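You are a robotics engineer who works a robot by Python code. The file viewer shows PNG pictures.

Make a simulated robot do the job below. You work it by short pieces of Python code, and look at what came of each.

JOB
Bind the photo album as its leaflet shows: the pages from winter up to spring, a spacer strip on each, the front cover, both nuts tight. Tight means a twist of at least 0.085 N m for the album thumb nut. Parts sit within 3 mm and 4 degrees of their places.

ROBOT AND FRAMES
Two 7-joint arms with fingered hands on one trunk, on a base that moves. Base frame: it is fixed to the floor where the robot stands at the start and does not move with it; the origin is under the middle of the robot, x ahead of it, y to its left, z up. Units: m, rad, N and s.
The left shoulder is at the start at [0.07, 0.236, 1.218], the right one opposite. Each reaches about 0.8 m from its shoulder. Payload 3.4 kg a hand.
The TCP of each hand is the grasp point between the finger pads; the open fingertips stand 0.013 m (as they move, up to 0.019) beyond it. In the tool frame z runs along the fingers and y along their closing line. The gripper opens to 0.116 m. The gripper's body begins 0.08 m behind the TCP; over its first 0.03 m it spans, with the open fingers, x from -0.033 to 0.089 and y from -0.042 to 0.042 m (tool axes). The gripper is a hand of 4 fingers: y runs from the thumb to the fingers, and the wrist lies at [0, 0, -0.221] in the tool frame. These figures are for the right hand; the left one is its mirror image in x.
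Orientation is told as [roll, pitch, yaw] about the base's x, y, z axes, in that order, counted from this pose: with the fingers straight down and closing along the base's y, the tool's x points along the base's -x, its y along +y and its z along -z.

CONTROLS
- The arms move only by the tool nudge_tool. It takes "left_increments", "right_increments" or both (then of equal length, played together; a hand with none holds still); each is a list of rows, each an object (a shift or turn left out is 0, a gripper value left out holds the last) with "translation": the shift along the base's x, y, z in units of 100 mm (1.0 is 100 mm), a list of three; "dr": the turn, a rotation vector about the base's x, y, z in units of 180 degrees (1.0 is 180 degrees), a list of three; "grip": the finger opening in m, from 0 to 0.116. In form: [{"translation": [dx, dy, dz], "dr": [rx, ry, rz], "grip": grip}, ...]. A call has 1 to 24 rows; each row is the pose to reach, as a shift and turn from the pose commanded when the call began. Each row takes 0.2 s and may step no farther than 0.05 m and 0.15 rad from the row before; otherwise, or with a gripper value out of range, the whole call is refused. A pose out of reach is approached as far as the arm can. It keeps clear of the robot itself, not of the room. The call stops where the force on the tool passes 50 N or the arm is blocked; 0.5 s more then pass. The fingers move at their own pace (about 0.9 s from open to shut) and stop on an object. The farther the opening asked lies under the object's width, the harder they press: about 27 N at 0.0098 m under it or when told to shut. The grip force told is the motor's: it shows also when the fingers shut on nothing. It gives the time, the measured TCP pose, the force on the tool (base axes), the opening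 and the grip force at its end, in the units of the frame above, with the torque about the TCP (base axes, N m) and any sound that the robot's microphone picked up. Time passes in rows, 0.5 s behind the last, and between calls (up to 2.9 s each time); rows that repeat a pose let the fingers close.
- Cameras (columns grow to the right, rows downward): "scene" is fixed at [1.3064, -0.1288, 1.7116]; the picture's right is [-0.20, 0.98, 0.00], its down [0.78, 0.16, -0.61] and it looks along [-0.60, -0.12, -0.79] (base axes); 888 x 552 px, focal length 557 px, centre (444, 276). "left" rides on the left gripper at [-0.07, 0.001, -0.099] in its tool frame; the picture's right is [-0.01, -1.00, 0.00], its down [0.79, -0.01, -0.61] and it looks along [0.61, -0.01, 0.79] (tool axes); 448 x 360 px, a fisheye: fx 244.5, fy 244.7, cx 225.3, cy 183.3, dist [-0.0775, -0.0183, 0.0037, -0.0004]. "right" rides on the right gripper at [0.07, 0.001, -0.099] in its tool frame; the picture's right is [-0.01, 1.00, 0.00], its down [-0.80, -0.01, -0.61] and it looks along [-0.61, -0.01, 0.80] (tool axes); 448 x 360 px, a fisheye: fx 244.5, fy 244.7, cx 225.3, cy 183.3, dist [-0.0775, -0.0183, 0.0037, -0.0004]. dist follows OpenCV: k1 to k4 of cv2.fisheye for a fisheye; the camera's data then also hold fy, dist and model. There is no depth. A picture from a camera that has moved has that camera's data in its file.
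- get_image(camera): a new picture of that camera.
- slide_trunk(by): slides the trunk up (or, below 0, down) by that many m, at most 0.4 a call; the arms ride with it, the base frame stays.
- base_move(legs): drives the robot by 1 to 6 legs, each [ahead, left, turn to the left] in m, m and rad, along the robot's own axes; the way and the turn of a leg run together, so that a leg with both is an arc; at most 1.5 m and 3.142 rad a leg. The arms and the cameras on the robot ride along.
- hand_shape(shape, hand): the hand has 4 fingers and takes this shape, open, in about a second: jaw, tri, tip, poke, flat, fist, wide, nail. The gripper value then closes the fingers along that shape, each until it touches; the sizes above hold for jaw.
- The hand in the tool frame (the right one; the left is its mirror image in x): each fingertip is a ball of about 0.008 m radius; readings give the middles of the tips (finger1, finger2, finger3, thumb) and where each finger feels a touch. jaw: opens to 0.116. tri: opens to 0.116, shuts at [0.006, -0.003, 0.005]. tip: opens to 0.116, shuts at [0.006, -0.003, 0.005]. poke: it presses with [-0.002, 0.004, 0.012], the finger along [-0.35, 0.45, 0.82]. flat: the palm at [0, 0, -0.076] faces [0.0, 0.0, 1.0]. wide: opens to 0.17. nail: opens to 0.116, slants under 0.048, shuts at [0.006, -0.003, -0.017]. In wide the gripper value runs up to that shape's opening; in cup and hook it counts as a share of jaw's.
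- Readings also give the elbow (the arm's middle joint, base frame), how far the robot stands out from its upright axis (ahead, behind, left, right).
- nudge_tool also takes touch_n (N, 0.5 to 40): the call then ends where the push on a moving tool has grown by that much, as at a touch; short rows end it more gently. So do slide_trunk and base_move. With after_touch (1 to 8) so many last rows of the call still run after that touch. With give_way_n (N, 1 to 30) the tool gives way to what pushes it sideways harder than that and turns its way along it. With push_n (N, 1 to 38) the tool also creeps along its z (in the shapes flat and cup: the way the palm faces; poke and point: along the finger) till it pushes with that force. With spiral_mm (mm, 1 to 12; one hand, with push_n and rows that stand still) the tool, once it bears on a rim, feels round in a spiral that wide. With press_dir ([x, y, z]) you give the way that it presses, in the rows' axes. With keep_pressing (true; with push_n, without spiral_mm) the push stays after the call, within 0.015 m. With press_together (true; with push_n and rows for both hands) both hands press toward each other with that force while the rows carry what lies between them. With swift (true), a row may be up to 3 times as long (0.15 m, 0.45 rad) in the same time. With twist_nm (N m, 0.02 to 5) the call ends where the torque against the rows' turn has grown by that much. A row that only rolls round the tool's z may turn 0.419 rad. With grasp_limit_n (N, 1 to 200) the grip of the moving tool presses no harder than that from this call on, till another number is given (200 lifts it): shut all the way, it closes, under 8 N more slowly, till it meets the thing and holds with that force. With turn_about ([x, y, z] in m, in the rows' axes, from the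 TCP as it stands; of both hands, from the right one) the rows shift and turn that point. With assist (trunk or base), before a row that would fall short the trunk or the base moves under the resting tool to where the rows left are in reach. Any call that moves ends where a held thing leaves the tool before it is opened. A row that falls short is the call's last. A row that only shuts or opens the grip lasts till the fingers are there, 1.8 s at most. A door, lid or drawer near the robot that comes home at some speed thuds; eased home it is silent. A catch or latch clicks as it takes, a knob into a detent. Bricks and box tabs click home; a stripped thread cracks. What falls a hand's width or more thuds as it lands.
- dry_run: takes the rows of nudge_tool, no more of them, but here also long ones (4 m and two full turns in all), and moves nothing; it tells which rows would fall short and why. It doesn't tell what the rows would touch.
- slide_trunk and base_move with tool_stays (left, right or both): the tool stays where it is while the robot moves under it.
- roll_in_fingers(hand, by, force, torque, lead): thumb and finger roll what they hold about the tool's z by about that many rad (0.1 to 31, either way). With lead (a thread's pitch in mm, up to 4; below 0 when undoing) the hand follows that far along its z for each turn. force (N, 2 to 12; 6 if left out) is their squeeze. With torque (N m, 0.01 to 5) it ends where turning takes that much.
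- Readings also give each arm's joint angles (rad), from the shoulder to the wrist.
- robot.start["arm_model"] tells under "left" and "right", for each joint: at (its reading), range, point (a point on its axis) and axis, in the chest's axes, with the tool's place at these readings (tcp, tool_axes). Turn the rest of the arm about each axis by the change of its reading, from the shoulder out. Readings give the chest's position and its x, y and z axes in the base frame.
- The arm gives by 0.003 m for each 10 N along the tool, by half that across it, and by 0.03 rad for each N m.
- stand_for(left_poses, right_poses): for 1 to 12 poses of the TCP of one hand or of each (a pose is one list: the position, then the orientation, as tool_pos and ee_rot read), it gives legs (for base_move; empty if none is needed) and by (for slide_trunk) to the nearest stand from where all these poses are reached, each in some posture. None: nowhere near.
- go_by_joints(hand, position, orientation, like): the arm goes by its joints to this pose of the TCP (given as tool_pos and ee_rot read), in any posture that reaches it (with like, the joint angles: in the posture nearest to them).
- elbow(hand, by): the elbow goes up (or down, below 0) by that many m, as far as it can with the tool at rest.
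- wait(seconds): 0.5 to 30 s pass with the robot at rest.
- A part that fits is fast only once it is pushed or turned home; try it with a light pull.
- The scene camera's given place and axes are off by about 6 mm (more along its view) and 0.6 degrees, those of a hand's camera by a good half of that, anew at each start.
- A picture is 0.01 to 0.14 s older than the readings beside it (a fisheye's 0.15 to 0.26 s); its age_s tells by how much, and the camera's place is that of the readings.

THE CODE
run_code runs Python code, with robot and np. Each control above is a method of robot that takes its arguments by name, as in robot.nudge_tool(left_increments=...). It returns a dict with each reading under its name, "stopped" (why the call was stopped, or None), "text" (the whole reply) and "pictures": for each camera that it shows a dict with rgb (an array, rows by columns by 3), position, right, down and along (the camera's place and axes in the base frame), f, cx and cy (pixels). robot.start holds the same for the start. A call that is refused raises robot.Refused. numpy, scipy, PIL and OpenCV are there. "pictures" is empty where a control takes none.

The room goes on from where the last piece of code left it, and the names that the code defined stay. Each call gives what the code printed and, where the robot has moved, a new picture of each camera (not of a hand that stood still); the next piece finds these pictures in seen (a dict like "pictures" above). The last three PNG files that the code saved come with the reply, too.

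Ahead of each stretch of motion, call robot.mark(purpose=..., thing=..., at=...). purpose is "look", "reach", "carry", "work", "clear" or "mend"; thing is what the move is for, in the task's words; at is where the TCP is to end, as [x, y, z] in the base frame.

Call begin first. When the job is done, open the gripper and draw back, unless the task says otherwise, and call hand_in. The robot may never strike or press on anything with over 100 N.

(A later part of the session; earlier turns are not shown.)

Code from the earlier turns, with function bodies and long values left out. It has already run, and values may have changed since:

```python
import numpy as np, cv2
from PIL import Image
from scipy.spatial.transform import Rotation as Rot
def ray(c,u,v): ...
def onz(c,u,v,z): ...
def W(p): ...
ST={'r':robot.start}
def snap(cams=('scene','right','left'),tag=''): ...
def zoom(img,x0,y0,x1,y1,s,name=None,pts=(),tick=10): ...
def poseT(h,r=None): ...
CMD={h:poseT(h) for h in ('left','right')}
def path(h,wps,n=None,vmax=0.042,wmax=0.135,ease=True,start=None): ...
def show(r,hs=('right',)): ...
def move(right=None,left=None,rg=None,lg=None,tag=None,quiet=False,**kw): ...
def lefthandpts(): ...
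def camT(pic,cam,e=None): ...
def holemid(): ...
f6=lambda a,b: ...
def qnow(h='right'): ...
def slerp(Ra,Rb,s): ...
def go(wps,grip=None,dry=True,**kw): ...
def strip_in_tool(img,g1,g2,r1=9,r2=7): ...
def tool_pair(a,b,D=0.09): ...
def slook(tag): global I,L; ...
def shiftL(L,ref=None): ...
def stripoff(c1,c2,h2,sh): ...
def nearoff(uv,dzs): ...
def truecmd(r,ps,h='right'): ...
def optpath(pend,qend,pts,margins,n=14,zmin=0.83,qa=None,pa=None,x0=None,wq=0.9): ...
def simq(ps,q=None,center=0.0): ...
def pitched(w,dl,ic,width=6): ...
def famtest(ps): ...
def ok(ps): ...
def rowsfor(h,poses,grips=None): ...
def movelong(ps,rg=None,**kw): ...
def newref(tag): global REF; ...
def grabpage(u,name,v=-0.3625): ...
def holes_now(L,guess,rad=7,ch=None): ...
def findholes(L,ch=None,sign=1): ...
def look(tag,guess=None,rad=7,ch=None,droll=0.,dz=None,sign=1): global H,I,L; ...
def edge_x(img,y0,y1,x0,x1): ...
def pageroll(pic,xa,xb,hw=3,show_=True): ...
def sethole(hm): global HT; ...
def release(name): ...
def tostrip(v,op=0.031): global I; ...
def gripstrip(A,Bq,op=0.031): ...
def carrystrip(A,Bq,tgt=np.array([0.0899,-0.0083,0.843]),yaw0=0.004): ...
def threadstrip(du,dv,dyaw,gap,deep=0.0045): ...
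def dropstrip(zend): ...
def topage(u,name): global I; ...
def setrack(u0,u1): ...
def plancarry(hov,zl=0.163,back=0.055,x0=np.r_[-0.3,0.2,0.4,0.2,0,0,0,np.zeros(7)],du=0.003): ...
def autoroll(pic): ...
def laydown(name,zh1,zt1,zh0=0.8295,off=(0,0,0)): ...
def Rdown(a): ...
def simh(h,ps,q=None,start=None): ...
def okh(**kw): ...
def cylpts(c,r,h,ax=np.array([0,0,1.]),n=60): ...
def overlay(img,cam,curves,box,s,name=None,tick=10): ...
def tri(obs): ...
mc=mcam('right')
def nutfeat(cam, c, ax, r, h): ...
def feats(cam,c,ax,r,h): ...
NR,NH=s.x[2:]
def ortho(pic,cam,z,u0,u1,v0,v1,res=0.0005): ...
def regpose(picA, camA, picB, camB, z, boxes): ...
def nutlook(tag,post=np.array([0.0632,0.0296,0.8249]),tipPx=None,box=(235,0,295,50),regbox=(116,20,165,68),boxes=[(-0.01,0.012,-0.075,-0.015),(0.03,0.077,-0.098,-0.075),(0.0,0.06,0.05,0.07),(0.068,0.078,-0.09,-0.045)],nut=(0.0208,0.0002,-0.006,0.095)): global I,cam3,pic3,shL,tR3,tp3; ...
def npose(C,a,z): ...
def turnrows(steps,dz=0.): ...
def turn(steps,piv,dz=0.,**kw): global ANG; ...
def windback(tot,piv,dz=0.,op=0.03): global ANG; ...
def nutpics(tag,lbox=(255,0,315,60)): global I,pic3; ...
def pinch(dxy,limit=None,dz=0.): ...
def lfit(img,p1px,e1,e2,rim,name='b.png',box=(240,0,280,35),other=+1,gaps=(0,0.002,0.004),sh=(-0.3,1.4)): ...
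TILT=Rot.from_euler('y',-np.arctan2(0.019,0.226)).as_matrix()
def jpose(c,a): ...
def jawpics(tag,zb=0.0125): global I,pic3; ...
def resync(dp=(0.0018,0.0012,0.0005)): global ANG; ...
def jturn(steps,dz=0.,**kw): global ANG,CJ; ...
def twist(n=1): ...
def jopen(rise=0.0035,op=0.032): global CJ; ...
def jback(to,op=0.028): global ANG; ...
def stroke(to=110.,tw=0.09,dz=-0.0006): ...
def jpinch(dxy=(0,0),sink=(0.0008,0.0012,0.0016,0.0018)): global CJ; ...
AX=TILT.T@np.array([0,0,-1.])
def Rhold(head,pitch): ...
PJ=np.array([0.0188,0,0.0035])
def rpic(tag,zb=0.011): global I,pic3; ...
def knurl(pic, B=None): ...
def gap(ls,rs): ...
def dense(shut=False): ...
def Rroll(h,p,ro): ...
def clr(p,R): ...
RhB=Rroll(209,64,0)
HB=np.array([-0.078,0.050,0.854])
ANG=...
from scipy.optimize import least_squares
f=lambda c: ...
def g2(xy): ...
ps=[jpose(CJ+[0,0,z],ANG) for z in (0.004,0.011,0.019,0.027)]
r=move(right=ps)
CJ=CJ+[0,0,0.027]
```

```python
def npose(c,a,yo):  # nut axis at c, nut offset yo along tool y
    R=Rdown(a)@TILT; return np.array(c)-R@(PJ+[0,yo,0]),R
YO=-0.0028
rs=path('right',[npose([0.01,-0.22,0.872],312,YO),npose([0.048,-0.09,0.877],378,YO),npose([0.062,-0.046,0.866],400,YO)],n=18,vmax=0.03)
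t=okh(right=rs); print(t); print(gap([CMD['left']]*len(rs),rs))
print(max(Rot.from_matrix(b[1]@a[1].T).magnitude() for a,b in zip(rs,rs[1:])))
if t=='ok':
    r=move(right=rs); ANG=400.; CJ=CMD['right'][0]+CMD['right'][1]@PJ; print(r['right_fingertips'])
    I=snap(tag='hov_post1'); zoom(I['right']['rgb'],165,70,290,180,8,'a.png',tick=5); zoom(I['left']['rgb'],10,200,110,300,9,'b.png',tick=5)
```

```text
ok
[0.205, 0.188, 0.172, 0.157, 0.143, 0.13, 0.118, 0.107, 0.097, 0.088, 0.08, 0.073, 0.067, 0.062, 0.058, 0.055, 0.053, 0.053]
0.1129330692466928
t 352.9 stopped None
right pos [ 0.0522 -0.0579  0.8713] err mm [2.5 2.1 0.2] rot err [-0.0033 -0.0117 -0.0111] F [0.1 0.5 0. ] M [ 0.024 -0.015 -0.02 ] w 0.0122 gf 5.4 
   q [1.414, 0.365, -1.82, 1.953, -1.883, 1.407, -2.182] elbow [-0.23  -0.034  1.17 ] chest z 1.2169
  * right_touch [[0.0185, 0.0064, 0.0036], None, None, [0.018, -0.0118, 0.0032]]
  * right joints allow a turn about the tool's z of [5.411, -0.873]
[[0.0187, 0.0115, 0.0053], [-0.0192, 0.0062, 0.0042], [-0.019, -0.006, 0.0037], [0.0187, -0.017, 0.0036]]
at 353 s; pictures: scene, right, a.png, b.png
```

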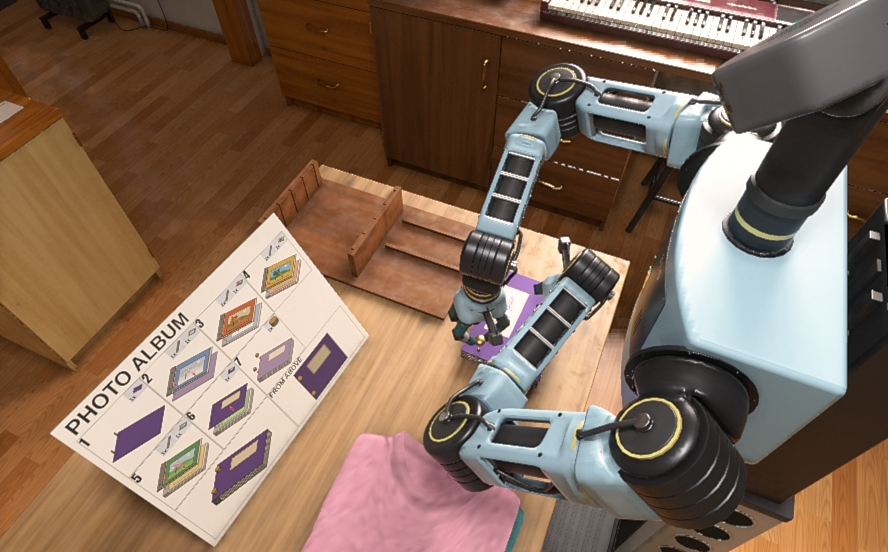

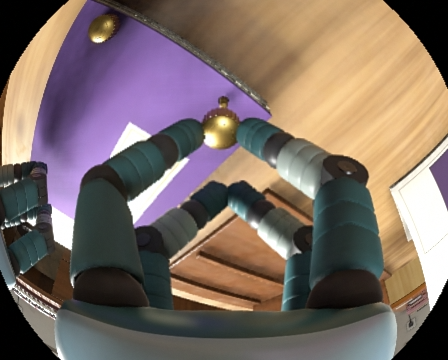

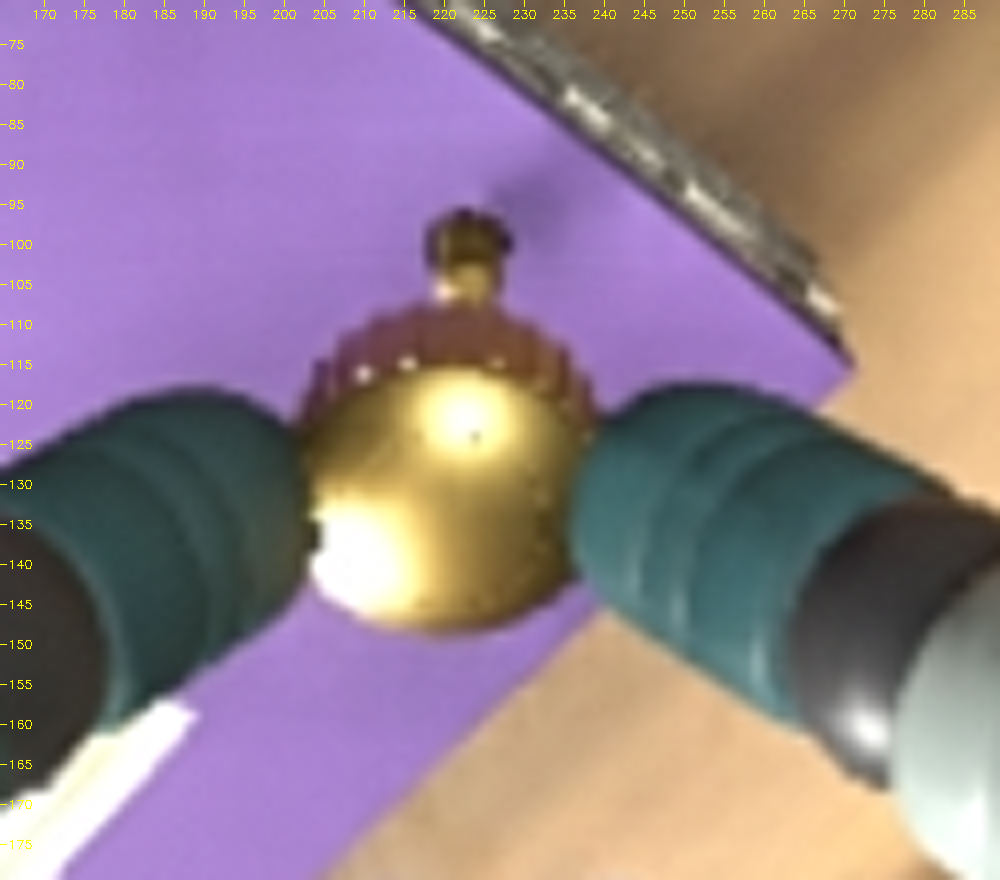

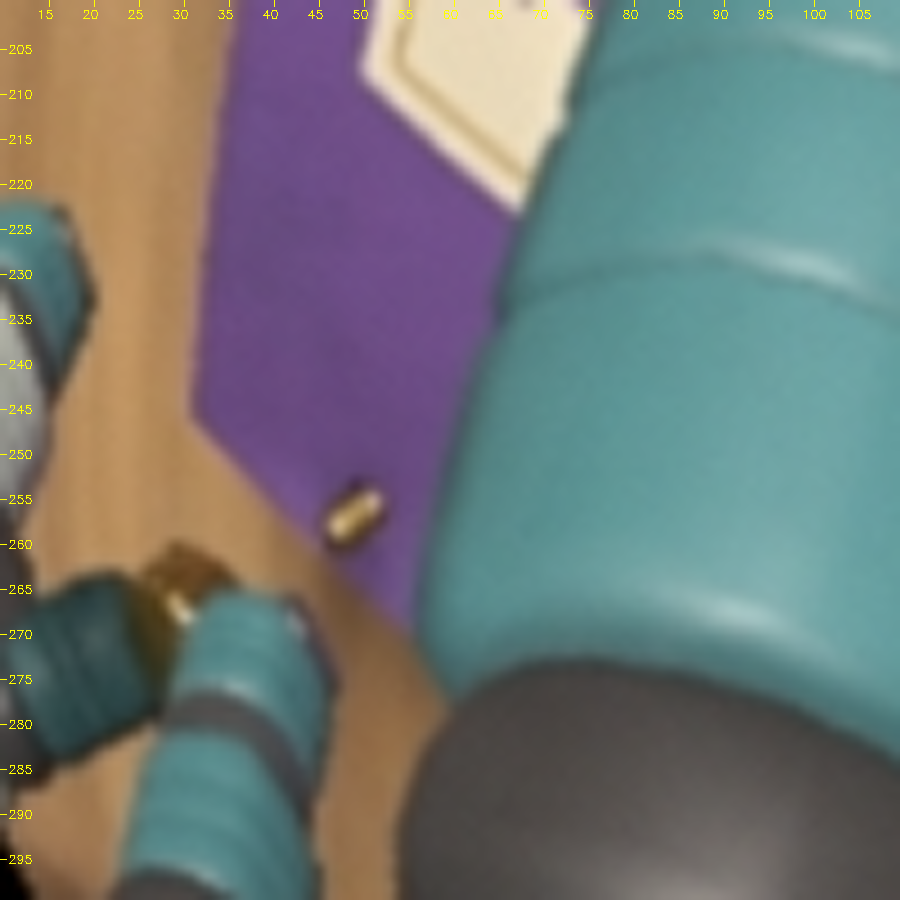

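```python
robot.mark(purpose='work',thing='album cover (hold it still)',at=W(HB-[0,0,0.008]).tolist())
r=robot.nudge_tool(left_increments=[dict(translation=[0,0,0])]*7,push_n=12,press_dir=[0,0,-1],keep_pressing=True); ST['r']=r; show(r,['left','right'])
I=snap(tag='hov_post1b'); zoom(I['right']['rgb'],190,80,260,155,13,'a.png',tick=5); zoom(I['left']['rgb'],10,200,110,300,9,'b.png',tick=5);
```

```text
t 354.5 stopped None
left pos [-0.0757  0.0524  0.849 ] err mm [ 2.3  2.4 -5. ] rot err [-0.0009 -0.0002 -0.0005] F [-0.1 -0.1 11. ] M [ 0.072 -0.138 -0.02 ] w 0.0 gf 27.1 
   q [0.801, 0.072, -1.674, 1.958, -2.67, 1.403, -0.764] elbow [0.303 0.028 1.026] chest z 1.2158
right pos [ 0.0517 -0.0573  0.8708] err mm [ 2.   2.7 -0.3] rot err [-0.0025 -0.011  -0.0132] F [ 0.9  0.3 -0.3] M [-0.017 -0.014  0.   ] w 0.0122 gf 5.2 
   q [1.412, 0.365, -1.82, 1.951, -1.883, 1.405, -2.182] elbow [-0.23  -0.033  1.167] chest z 1.2158
  * left_mean force [0.21, 0.23, 8.68]
  * left_still pressing with 12
  * right_mean force [-0.2, 0.06, -0.25]
  * right_touch [[0.0191, 0.006, 0.0057], None, None, [0.0182, -0.0124, 0.0045]]
  * left joints allow a turn about the tool's z of [3.142, -4.014]
at 355 s; pictures: scene, left, a.png, b.png
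```

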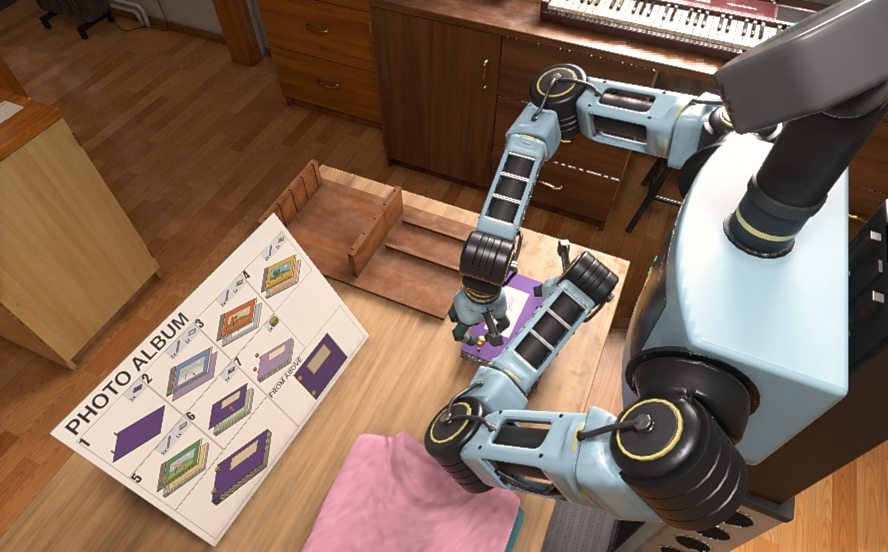

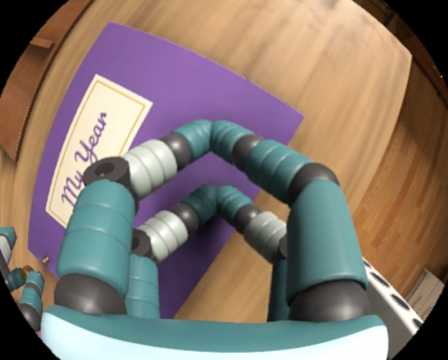

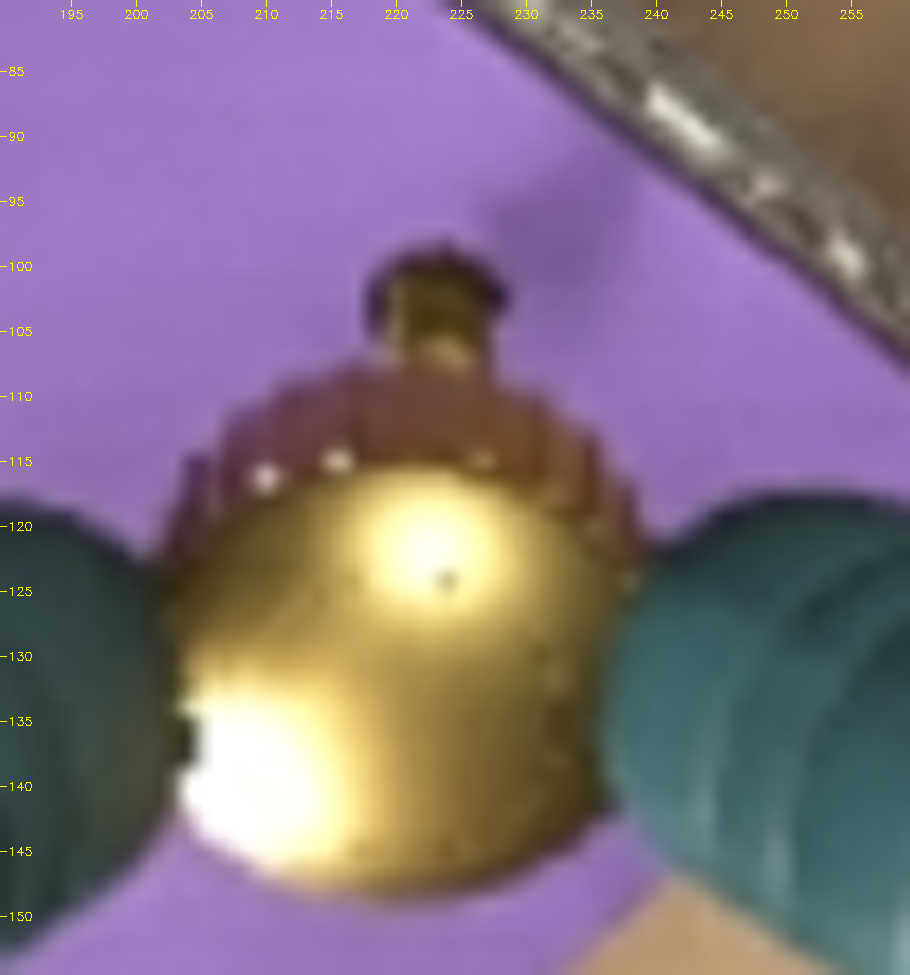

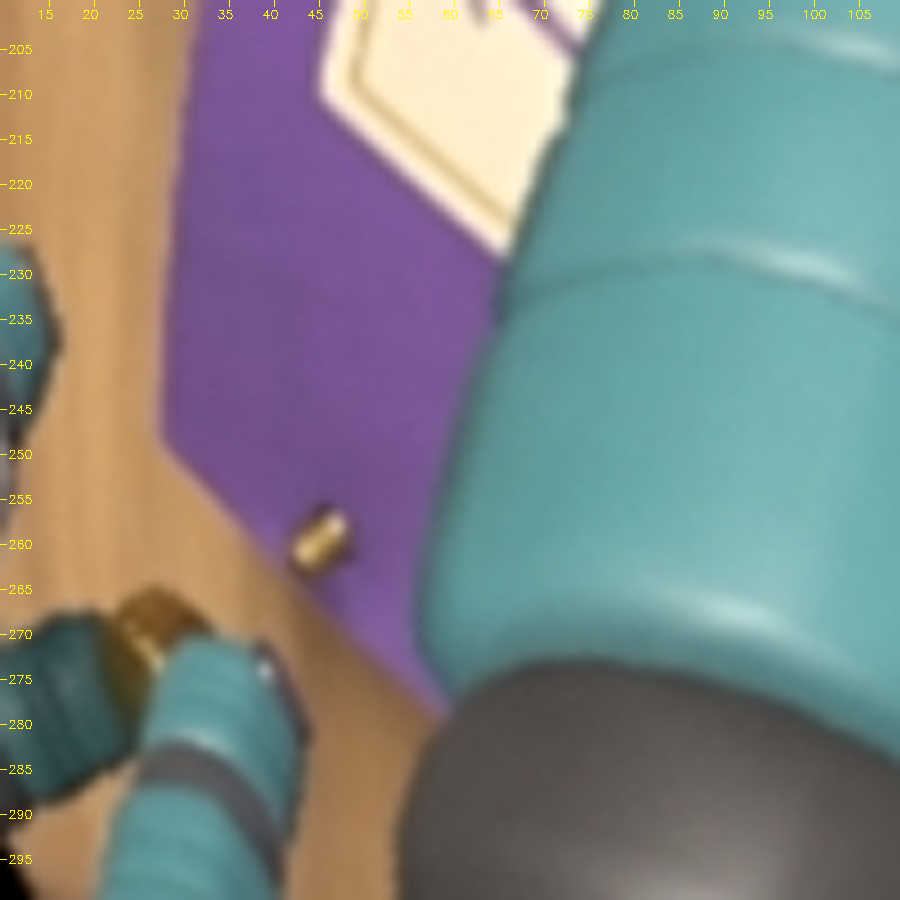

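```python
CMD['left']=(np.array([-0.078,0.050,0.8445]),RhB)
pr,Rr=poseT('right'); axv=Rr.T@np.array([0,0,1.])
def nutfit(obs,x0=None,wt=(1,0.3,1,1,1)):
    f=lambda c:(feats(mc,c,AX,NR,NH)-obs)*wt
    s=least_squares(lambda c:np.r_[f(c),(c[2]-0.0145)*1000],PJ-AX*0.011); return s.x,f(s.x).round(2)
cn,e=nutfit(np.array([107.3,115.5,149.0,200.6,241.4])); print('nut bottom tool',cn,e,'table',pr+Rr@cn)
def tool_onz(u,v,z):
    o,d=ray(mc,u,v); o=pr+Rr@o; d=Rr@d; return o+d*(z-o[2])/d[2]
print('hole',tool_onz(223.1,102.8,0.8265),'post base',tool_onz(223.6,103.3,0.8265),'tip',tool_onz(223.7,109.0,0.8335))
pb=tool_onz(223.6,103.3,0.8265)
A,B=nutfeat(mc,cn,AX,NR,NH); C,D=nutfeat(mc,Rr.T@(pb-pr),axv,0.0025,0.007)
overlay(I['right']['rgb'],mc,[(A,(255,0,0)),(B,(0,255,0)),(C,(0,255,255)),(D,(255,255,0))],(190,80,260,155),13,'a.png',tick=5)
cl=camT(I['left'],'left'); print('left: tip',onz(cl,43.7,261.3,0.8335),'base',onz(cl,46.8,257.8,0.8265))
nb=pr+Rr@cn
C,D=nutfeat(cl,pb,np.array([0,0,1.]),0.0025,0.007); A,B=nutfeat(cl,nb,Rr@AX,NR,NH)
overlay(I['left']['rgb'],cl,[(A,(255,0,0)),(B,(0,255,0)),(C,(0,255,255)),(D,(255,255,0))],(10,240,70,300),15,'b.png',tick=5);
```

```text
nut bottom tool [ 0.0193 -0.0028  0.0146] [-0.03 -0.39  0.18 -0.06  0.06] table [ 0.064  -0.0438  0.8548]
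hole [ 0.0647 -0.0442  0.8265] post base [ 0.0646 -0.0447  0.8265] tip [ 0.0641 -0.0452  0.8335]
left: tip [ 0.0624 -0.0429  0.8335] base [ 0.0628 -0.0439  0.8265]
at 355 s; pictures: a.png, b.png
```

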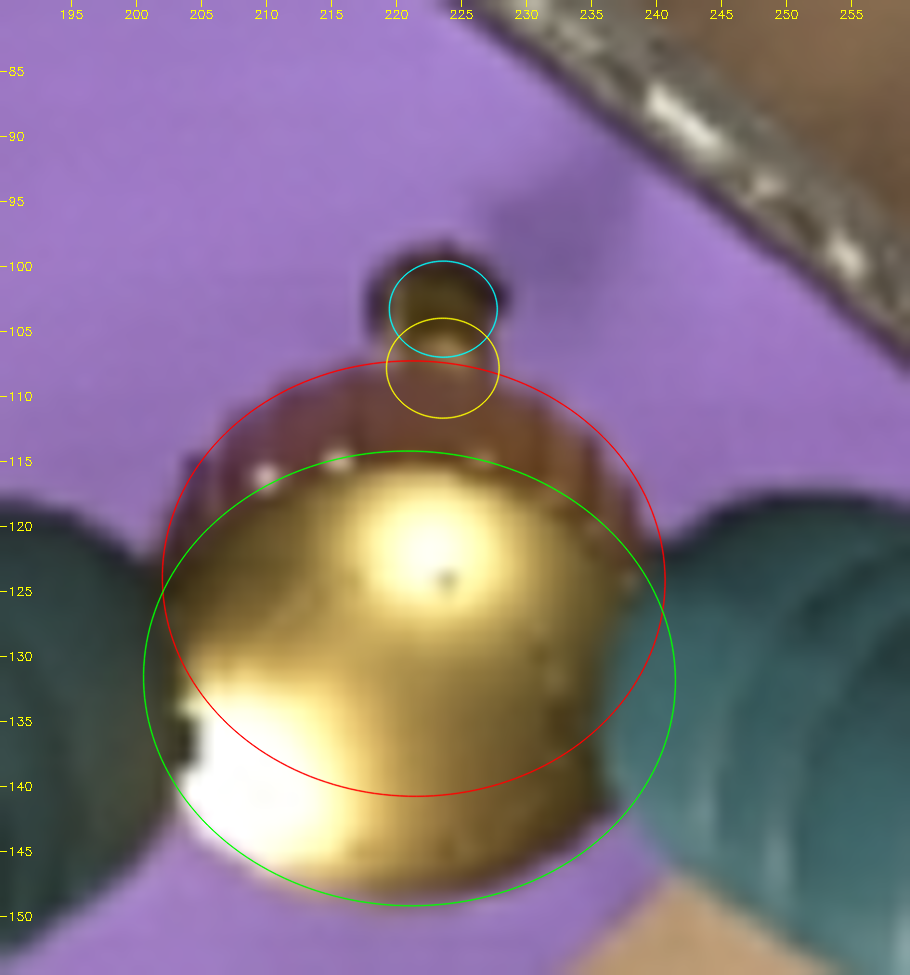

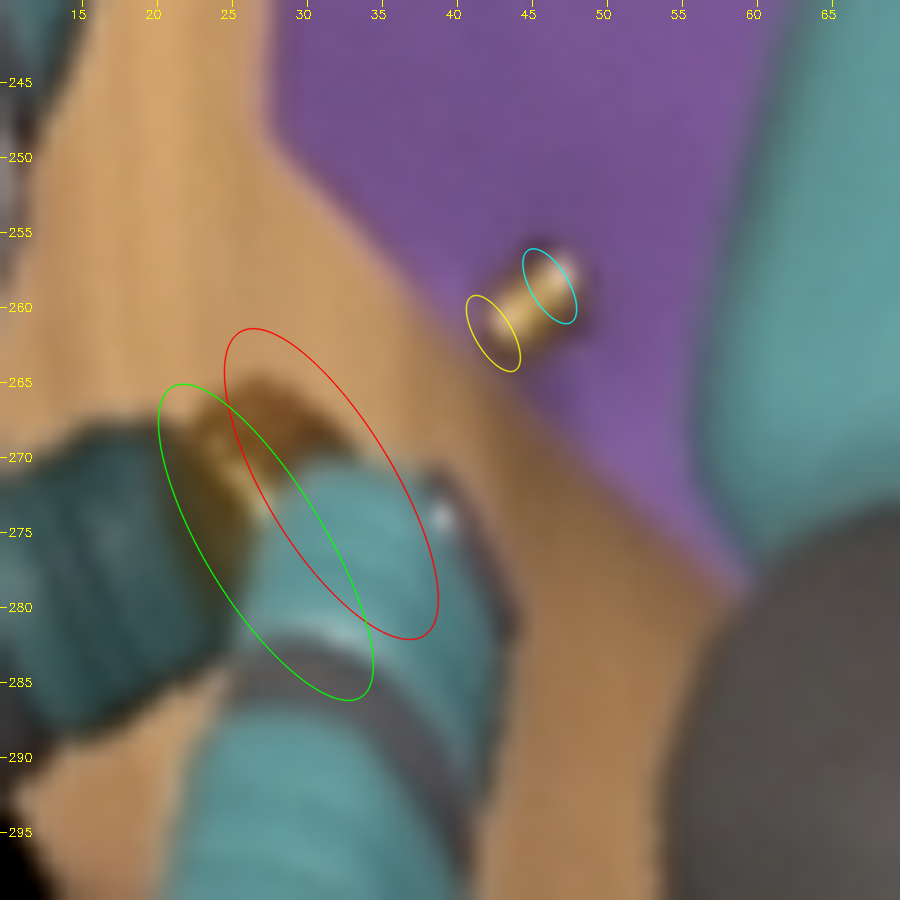

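```python
zoom(I['right']['rgb'],70,0,140,60,13,'a.png',tick=5)
for zc in (0.8225,0.8245,0.8265,0.8285):
    p1=tool_onz(223.6,103.3,zc)
    # fit nut2 with outline centre
    p2=tool_onz(103.5,29.0,zc+0.004)
    print(zc,p1.round(4),p2.round(4),np.linalg.norm((p1-p2)[:2]).round(4))
p2=tool_onz(103.5,29.0,0.8305); p2[2]=0.8265
A,B=nutfeat(mc,Rr.T@(p2-pr),axv,NR,NH); overlay(I['right']['rgb'],mc,[(A,(255,0,0)),(B,(0,255,0))],(70,0,140,60),13,'b.png',tick=5)
ft=np.array(ST['r']['right_fingertips']); cur=[]
an=np.linspace(0,2*np.pi,60)
for f_ in ft:
    c=pr+Rr@f_; d=c-cl['position']; d/=np.linalg.norm(d); e1=np.cross(d,[0,0,1]); e1/=np.linalg.norm(e1); e2=np.cross(d,e1)
    cur.append((c+0.008*(np.outer(np.cos(an),e1)+np.outer(np.sin(an),e2)),(255,0,255)))
A,B=nutfeat(cl,nb,Rr@AX,NR,NH)
overlay(I['left']['rgb'],cl,cur+[(A,(255,0,0)),(B,(0,255,0)),(C,(0,255,255)),(D,(255,255,0))],(0,215,80,305),11,'c.png',tick=5);
```

```text
0.8225 [ 0.0633 -0.0457  0.8225] [0.0655 0.0484 0.8265] 0.0942
0.8245 [ 0.0639 -0.0452  0.8245] [0.0661 0.0476 0.8285] 0.0928
0.8265 [ 0.0646 -0.0447  0.8265] [0.0668 0.0467 0.8305] 0.0915
0.8285 [ 0.0653 -0.0442  0.8285] [0.0674 0.0459 0.8325] 0.0901
at 355 s; pictures: a.png, b.png, c.png
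```

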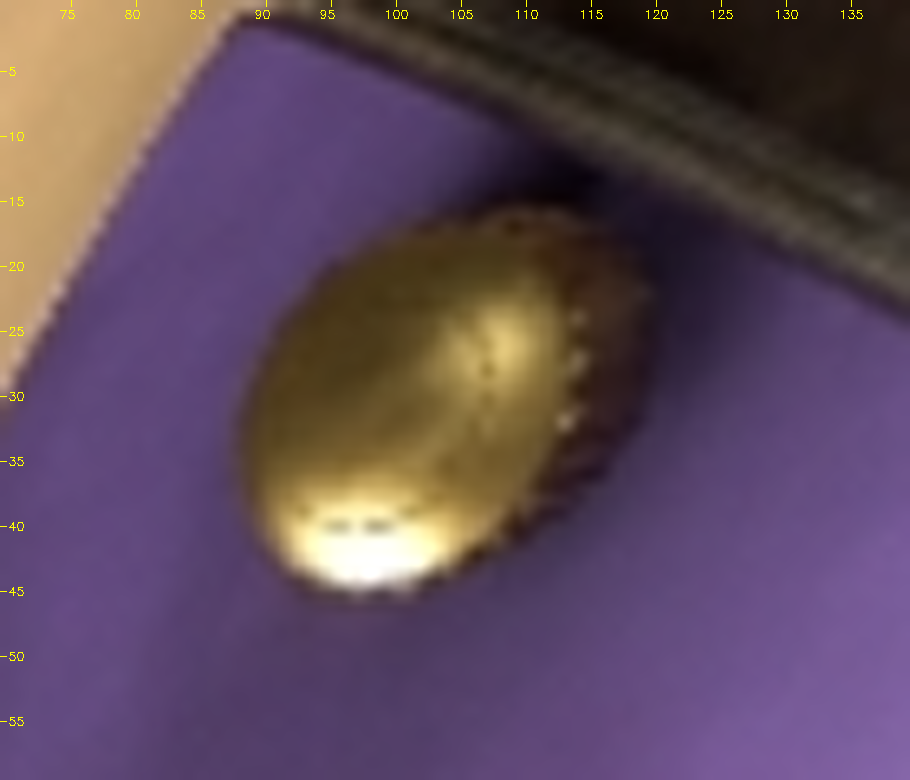

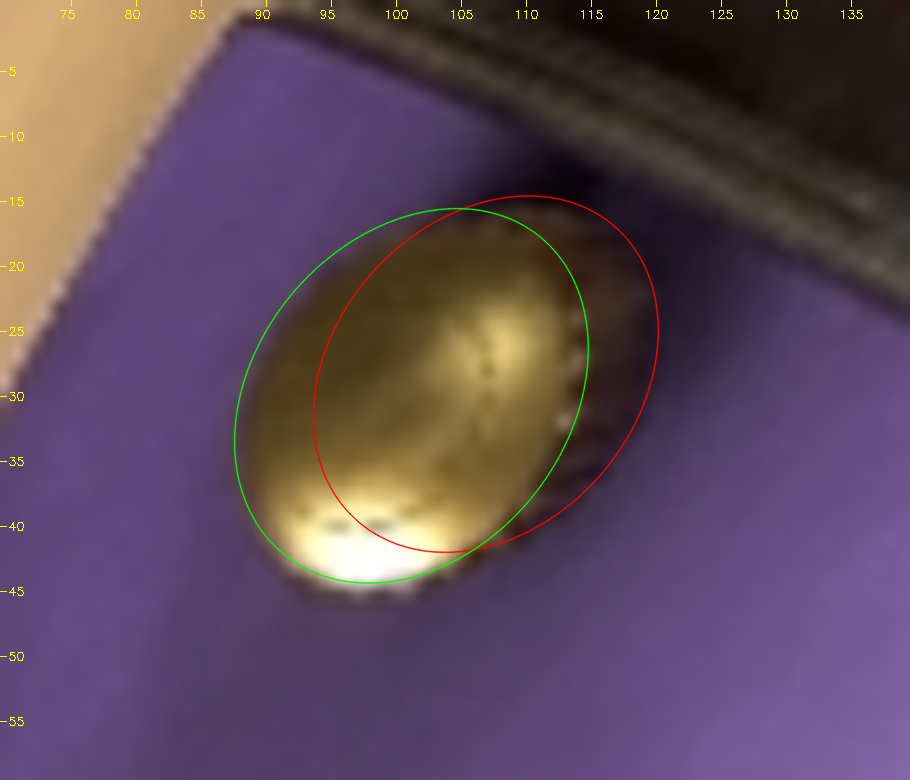

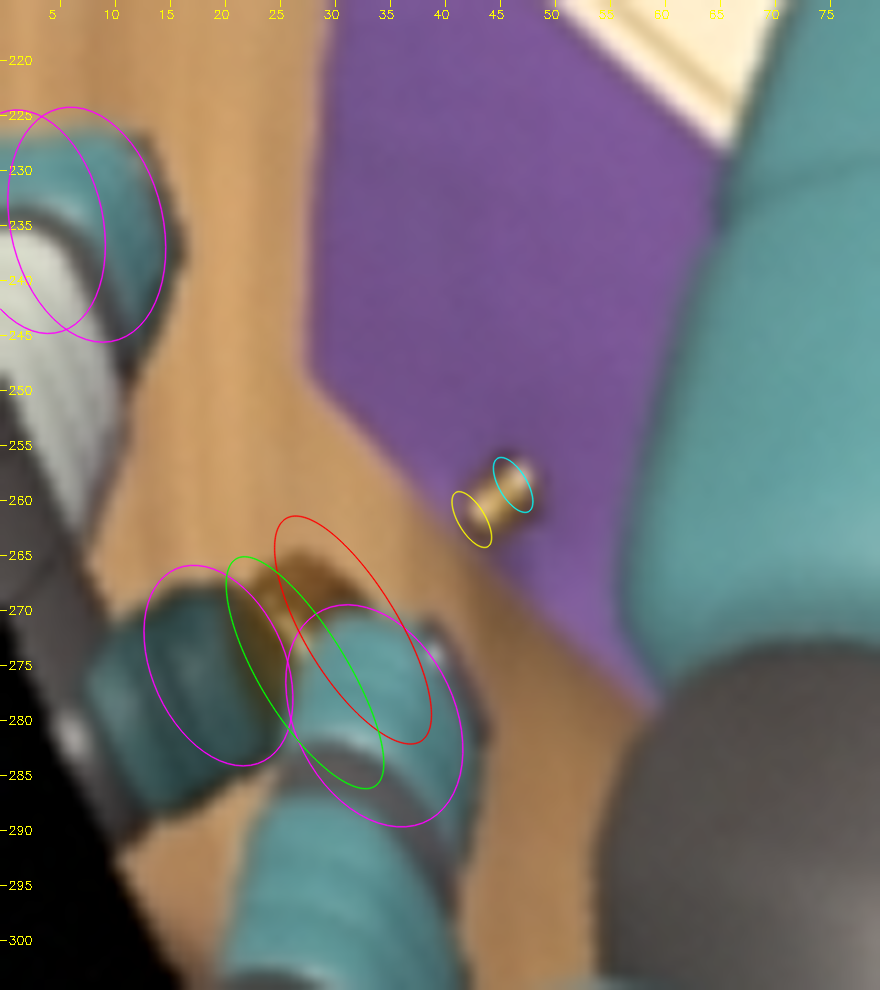

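```python
robot.mark(purpose='carry',thing='second album thumb nut, onto its post',at=W(jpose([0.0625,-0.047,0.842],400)[0]).tolist())
POST=np.array([0.0642,-0.0450])
C0=CJ.copy(); CJ=CJ+[0.0002,-0.0012,-0.018]
ps=[jpose(np.r_[CJ[:2],CJ[2]+z],ANG) for z in (0.014,0.008,0.003,0.0)]
r=move(right=ps)
def lview(tag,cn_=None):
    global I,cl,pr,Rr,nb
    I=snap(('right','left'),tag); cl=camT(I['left'],'left'); pr,Rr=poseT('right'); nb=pr+Rr@(cn if cn_ is None else cn_); print('nut bottom',nb)
    A,B=nutfeat(cl,nb,Rr@AX,NR,NH); C,D=nutfeat(cl,pb,np.array([0,0,1.]),0.0025,0.007)
    z1=overlay(I['left']['rgb'],cl,[(A,(255,0,0)),(B,(0,255,0)),(C,(0,255,255)),(D,(255,255,0))],(20,240,66,290),14,None,tick=5); z2=zoom(I['left']['rgb'],20,240,66,290,14,tick=5)
    Image.fromarray(np.hstack([z1,z2])).save('b.png')
    A,B=nutfeat(mc,cn if cn_ is None else cn_,AX,NR,NH); overlay(I['right']['rgb'],mc,[(A,(255,0,0)),(B,(0,255,0))],(180,90,270,165),11,'a.png',tick=5)
lview('near_post1')
```

```text
t 355.8 stopped None
right pos [ 0.0527 -0.059   0.8534] err mm [2.8 2.2 0.3] rot err [-0.0046 -0.0101 -0.0131] F [-0.2 -0.5  0.1] M [ 0.024 -0.015  0.04 ] w 0.0122 gf 5.4 
   q [1.384, 0.353, -1.848, 1.916, -1.918, 1.375, -2.187] elbow [-0.226 -0.033  1.16 ] chest z 1.2159
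  * left_still pressing with 12
  * right_touch [[0.0181, 0.0058, 0.0051], None, None, [0.0184, -0.0113, 0.0039]]
  * right joints allow a turn about the tool's z of [5.236, -0.873]
nut bottom [ 0.0649 -0.0455  0.8373]
at 356 s; pictures: scene, right, b.png, a.png
```

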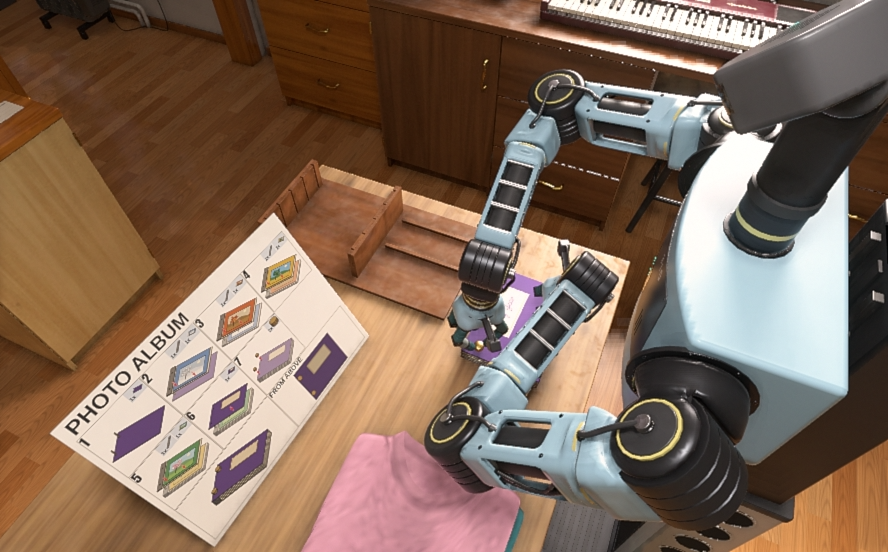

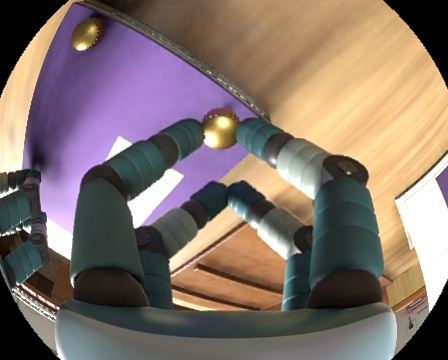

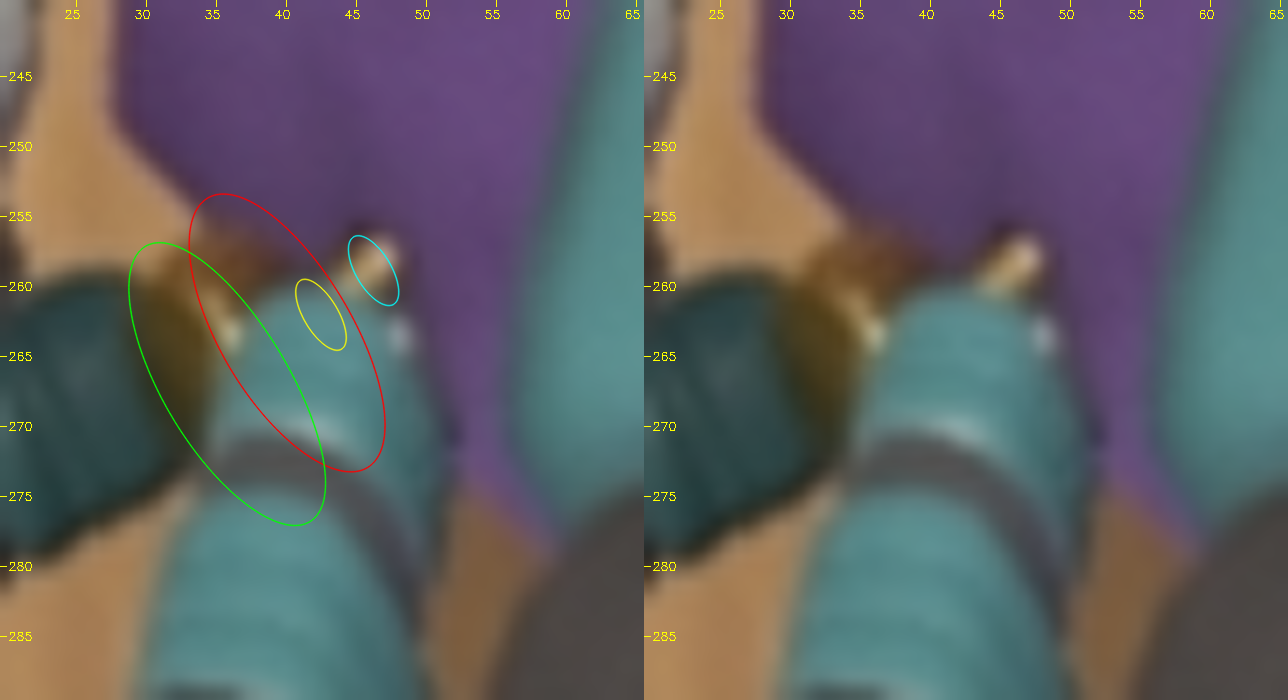

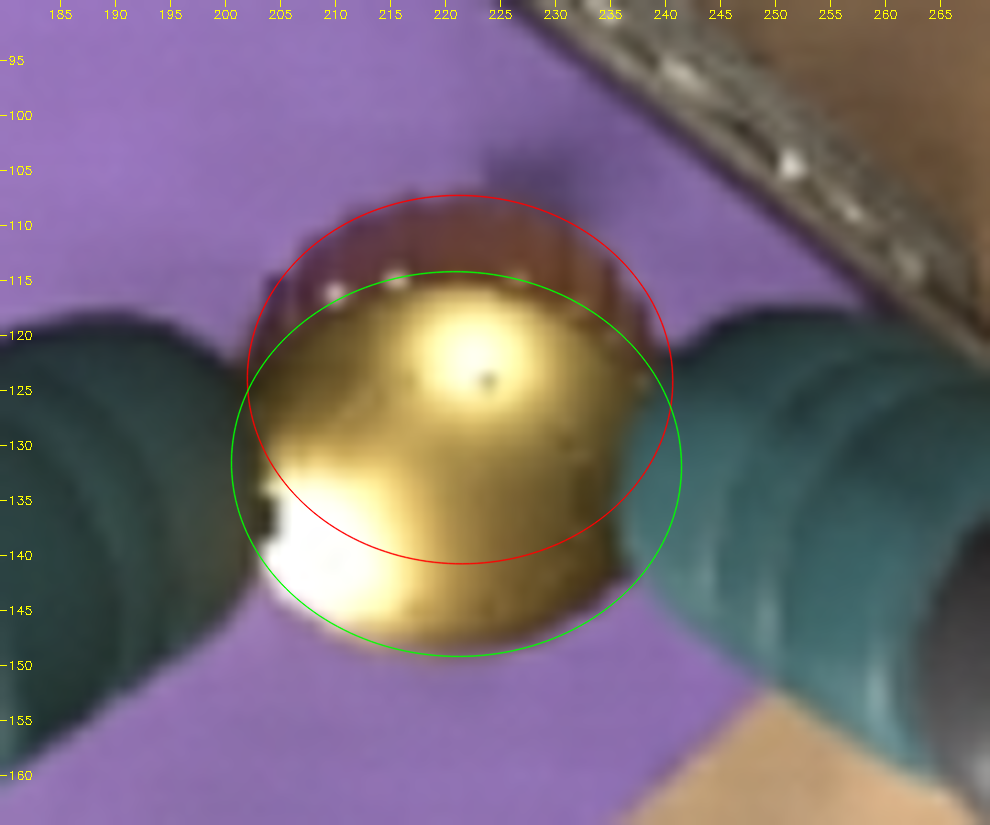

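```python
CJ=CJ+[-0.0005,0.0004,0]
ps=[jpose(CJ-[0,0,z],ANG) for z in (0.0012,0.0024,0.0034,0.0042,0.0050,0.0056)]
r=move(right=ps,touch_n=2.5); CJ=CJ-[0,0,0.0056]; print(r['right_fingertips'])
lview('on_post1')
```

```text
t 357.5 stopped None
right pos [ 0.0515 -0.0589  0.8477] err mm [2.1 1.9 0.2] rot err [-0.0054 -0.0044 -0.0083] F [ 0.6 -0.3  0.9] M [ 0.015  0.024 -0.01 ] w 0.0111 gf 4.9 
   q [1.377, 0.347, -1.857, 1.908, -1.927, 1.37, -2.192] elbow [-0.227 -0.028  1.159] chest z 1.2159
  * left_still pressing with 12
  * right_touch [[0.0188, 0.0055, 0.004], None, None, [0.0179, -0.0111, 0.0042]]
  * right joints allow a turn about the tool's z of [5.061, -0.873]
[[0.0187, 0.0115, 0.0053], [-0.0192, 0.0062, 0.0042], [-0.019, -0.006, 0.0037], [0.0187, -0.017, 0.0036]]
nut bottom [ 0.0636 -0.0454  0.8315]
at 358 s; pictures: scene, right, b.png, a.png
```

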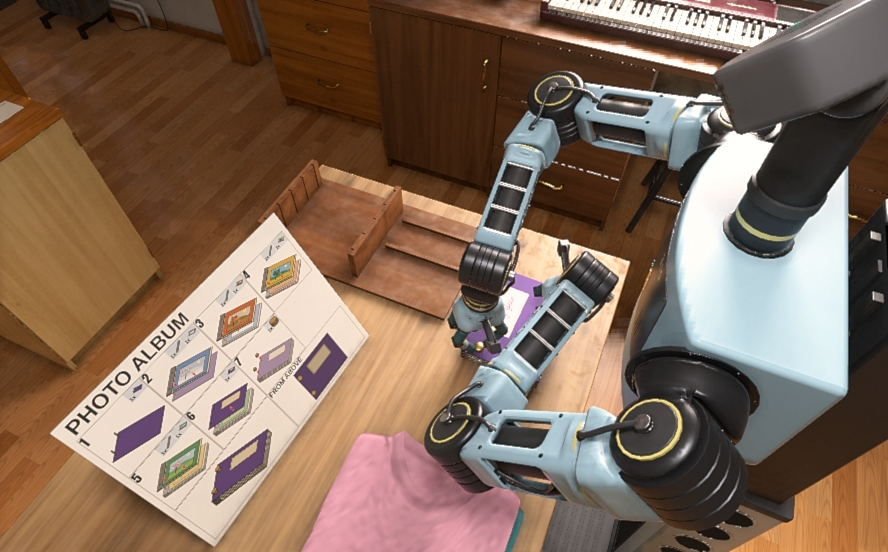

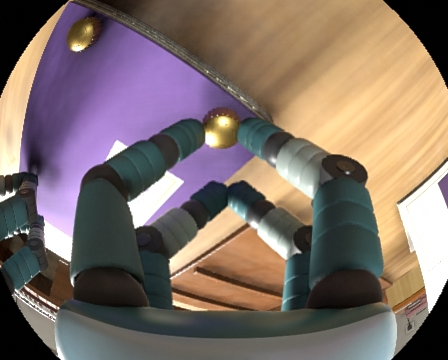

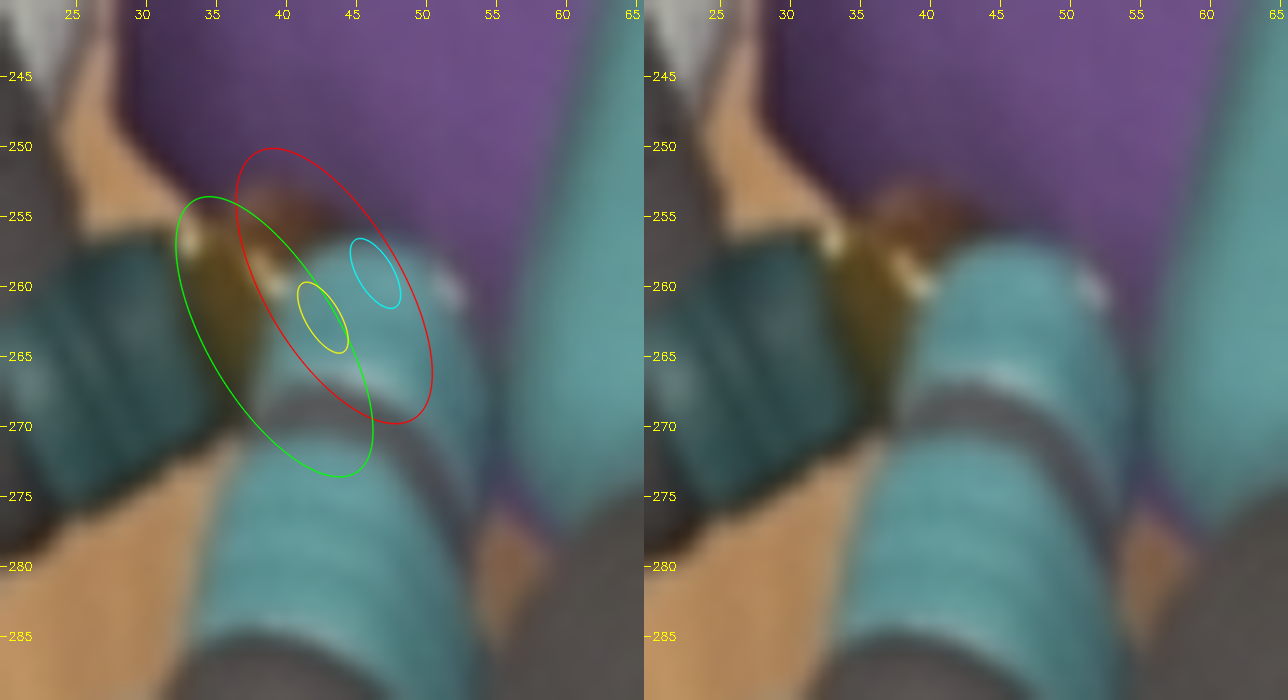

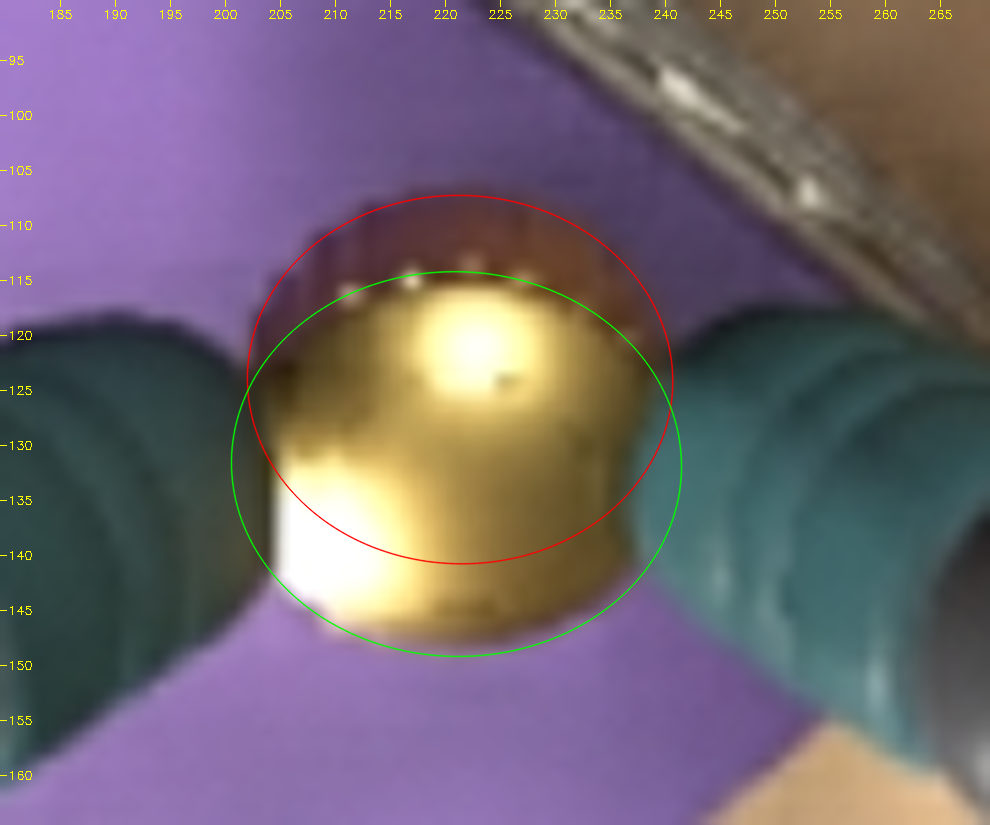

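```python
robot.mark(purpose='work',thing='second album thumb nut (screw it down)',at=W(jpose([0.0615,-0.047,0.836],200)[0]).tolist())
YO=-0.0026
CN=CMD['right'][0]+CMD['right'][1]@(PJ+[0,YO,0]); print(CN)
st=np.r_[3,6,[8.4]*21,4.6]; th=np.cumsum(st)
ps=[npose(CN-[0,0,0.0012*t/360],ANG-t,YO) for t in th]
t=okh(right=ps); print(t)
if t=='ok':
    r=move(right=ps,rg=[0.0]*len(ps),twist_nm=0.09,grasp_limit_n=8)
    if not r['stopped']: ANG-=th[-1]; CN=CN-[0,0,0.0012*th[-1]/360]
    print(ANG,r['right_fingertips']); lview('turn1')
```

```text
[ 0.0618 -0.047   0.8424]
ok
t 362.8 stopped None
right pos [ 0.079  -0.0327  0.8477] err mm [2.5 2.8 0.9] rot err [ 0.0075  0.003  -0.0103] F [0.1 0.1 0.1] M [ 0.012 -0.008  0.01 ] w 0.0117 gf 7.7 
   q [0.984, 0.391, -1.491, 1.915, -2.077, 1.541, 0.974] elbow [-0.238  0.005  1.072] chest z 1.2159
  * left_still pressing with 12
  * right_touch [[0.0188, 0.006, 0.0047], None, None, [0.0184, -0.0121, 0.004]]
  * right joints allow a turn about the tool's z of [2.094, -4.014]
209.99999999999994 [[0.0187, 0.0112, 0.0055], [-0.0192, 0.0062, 0.0042], [-0.019, -0.006, 0.0037], [0.0187, -0.017, 0.0036]]
nut bottom [ 0.0647 -0.0439  0.8315]
at 363 s; pictures: scene, right, b.png, a.png
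```

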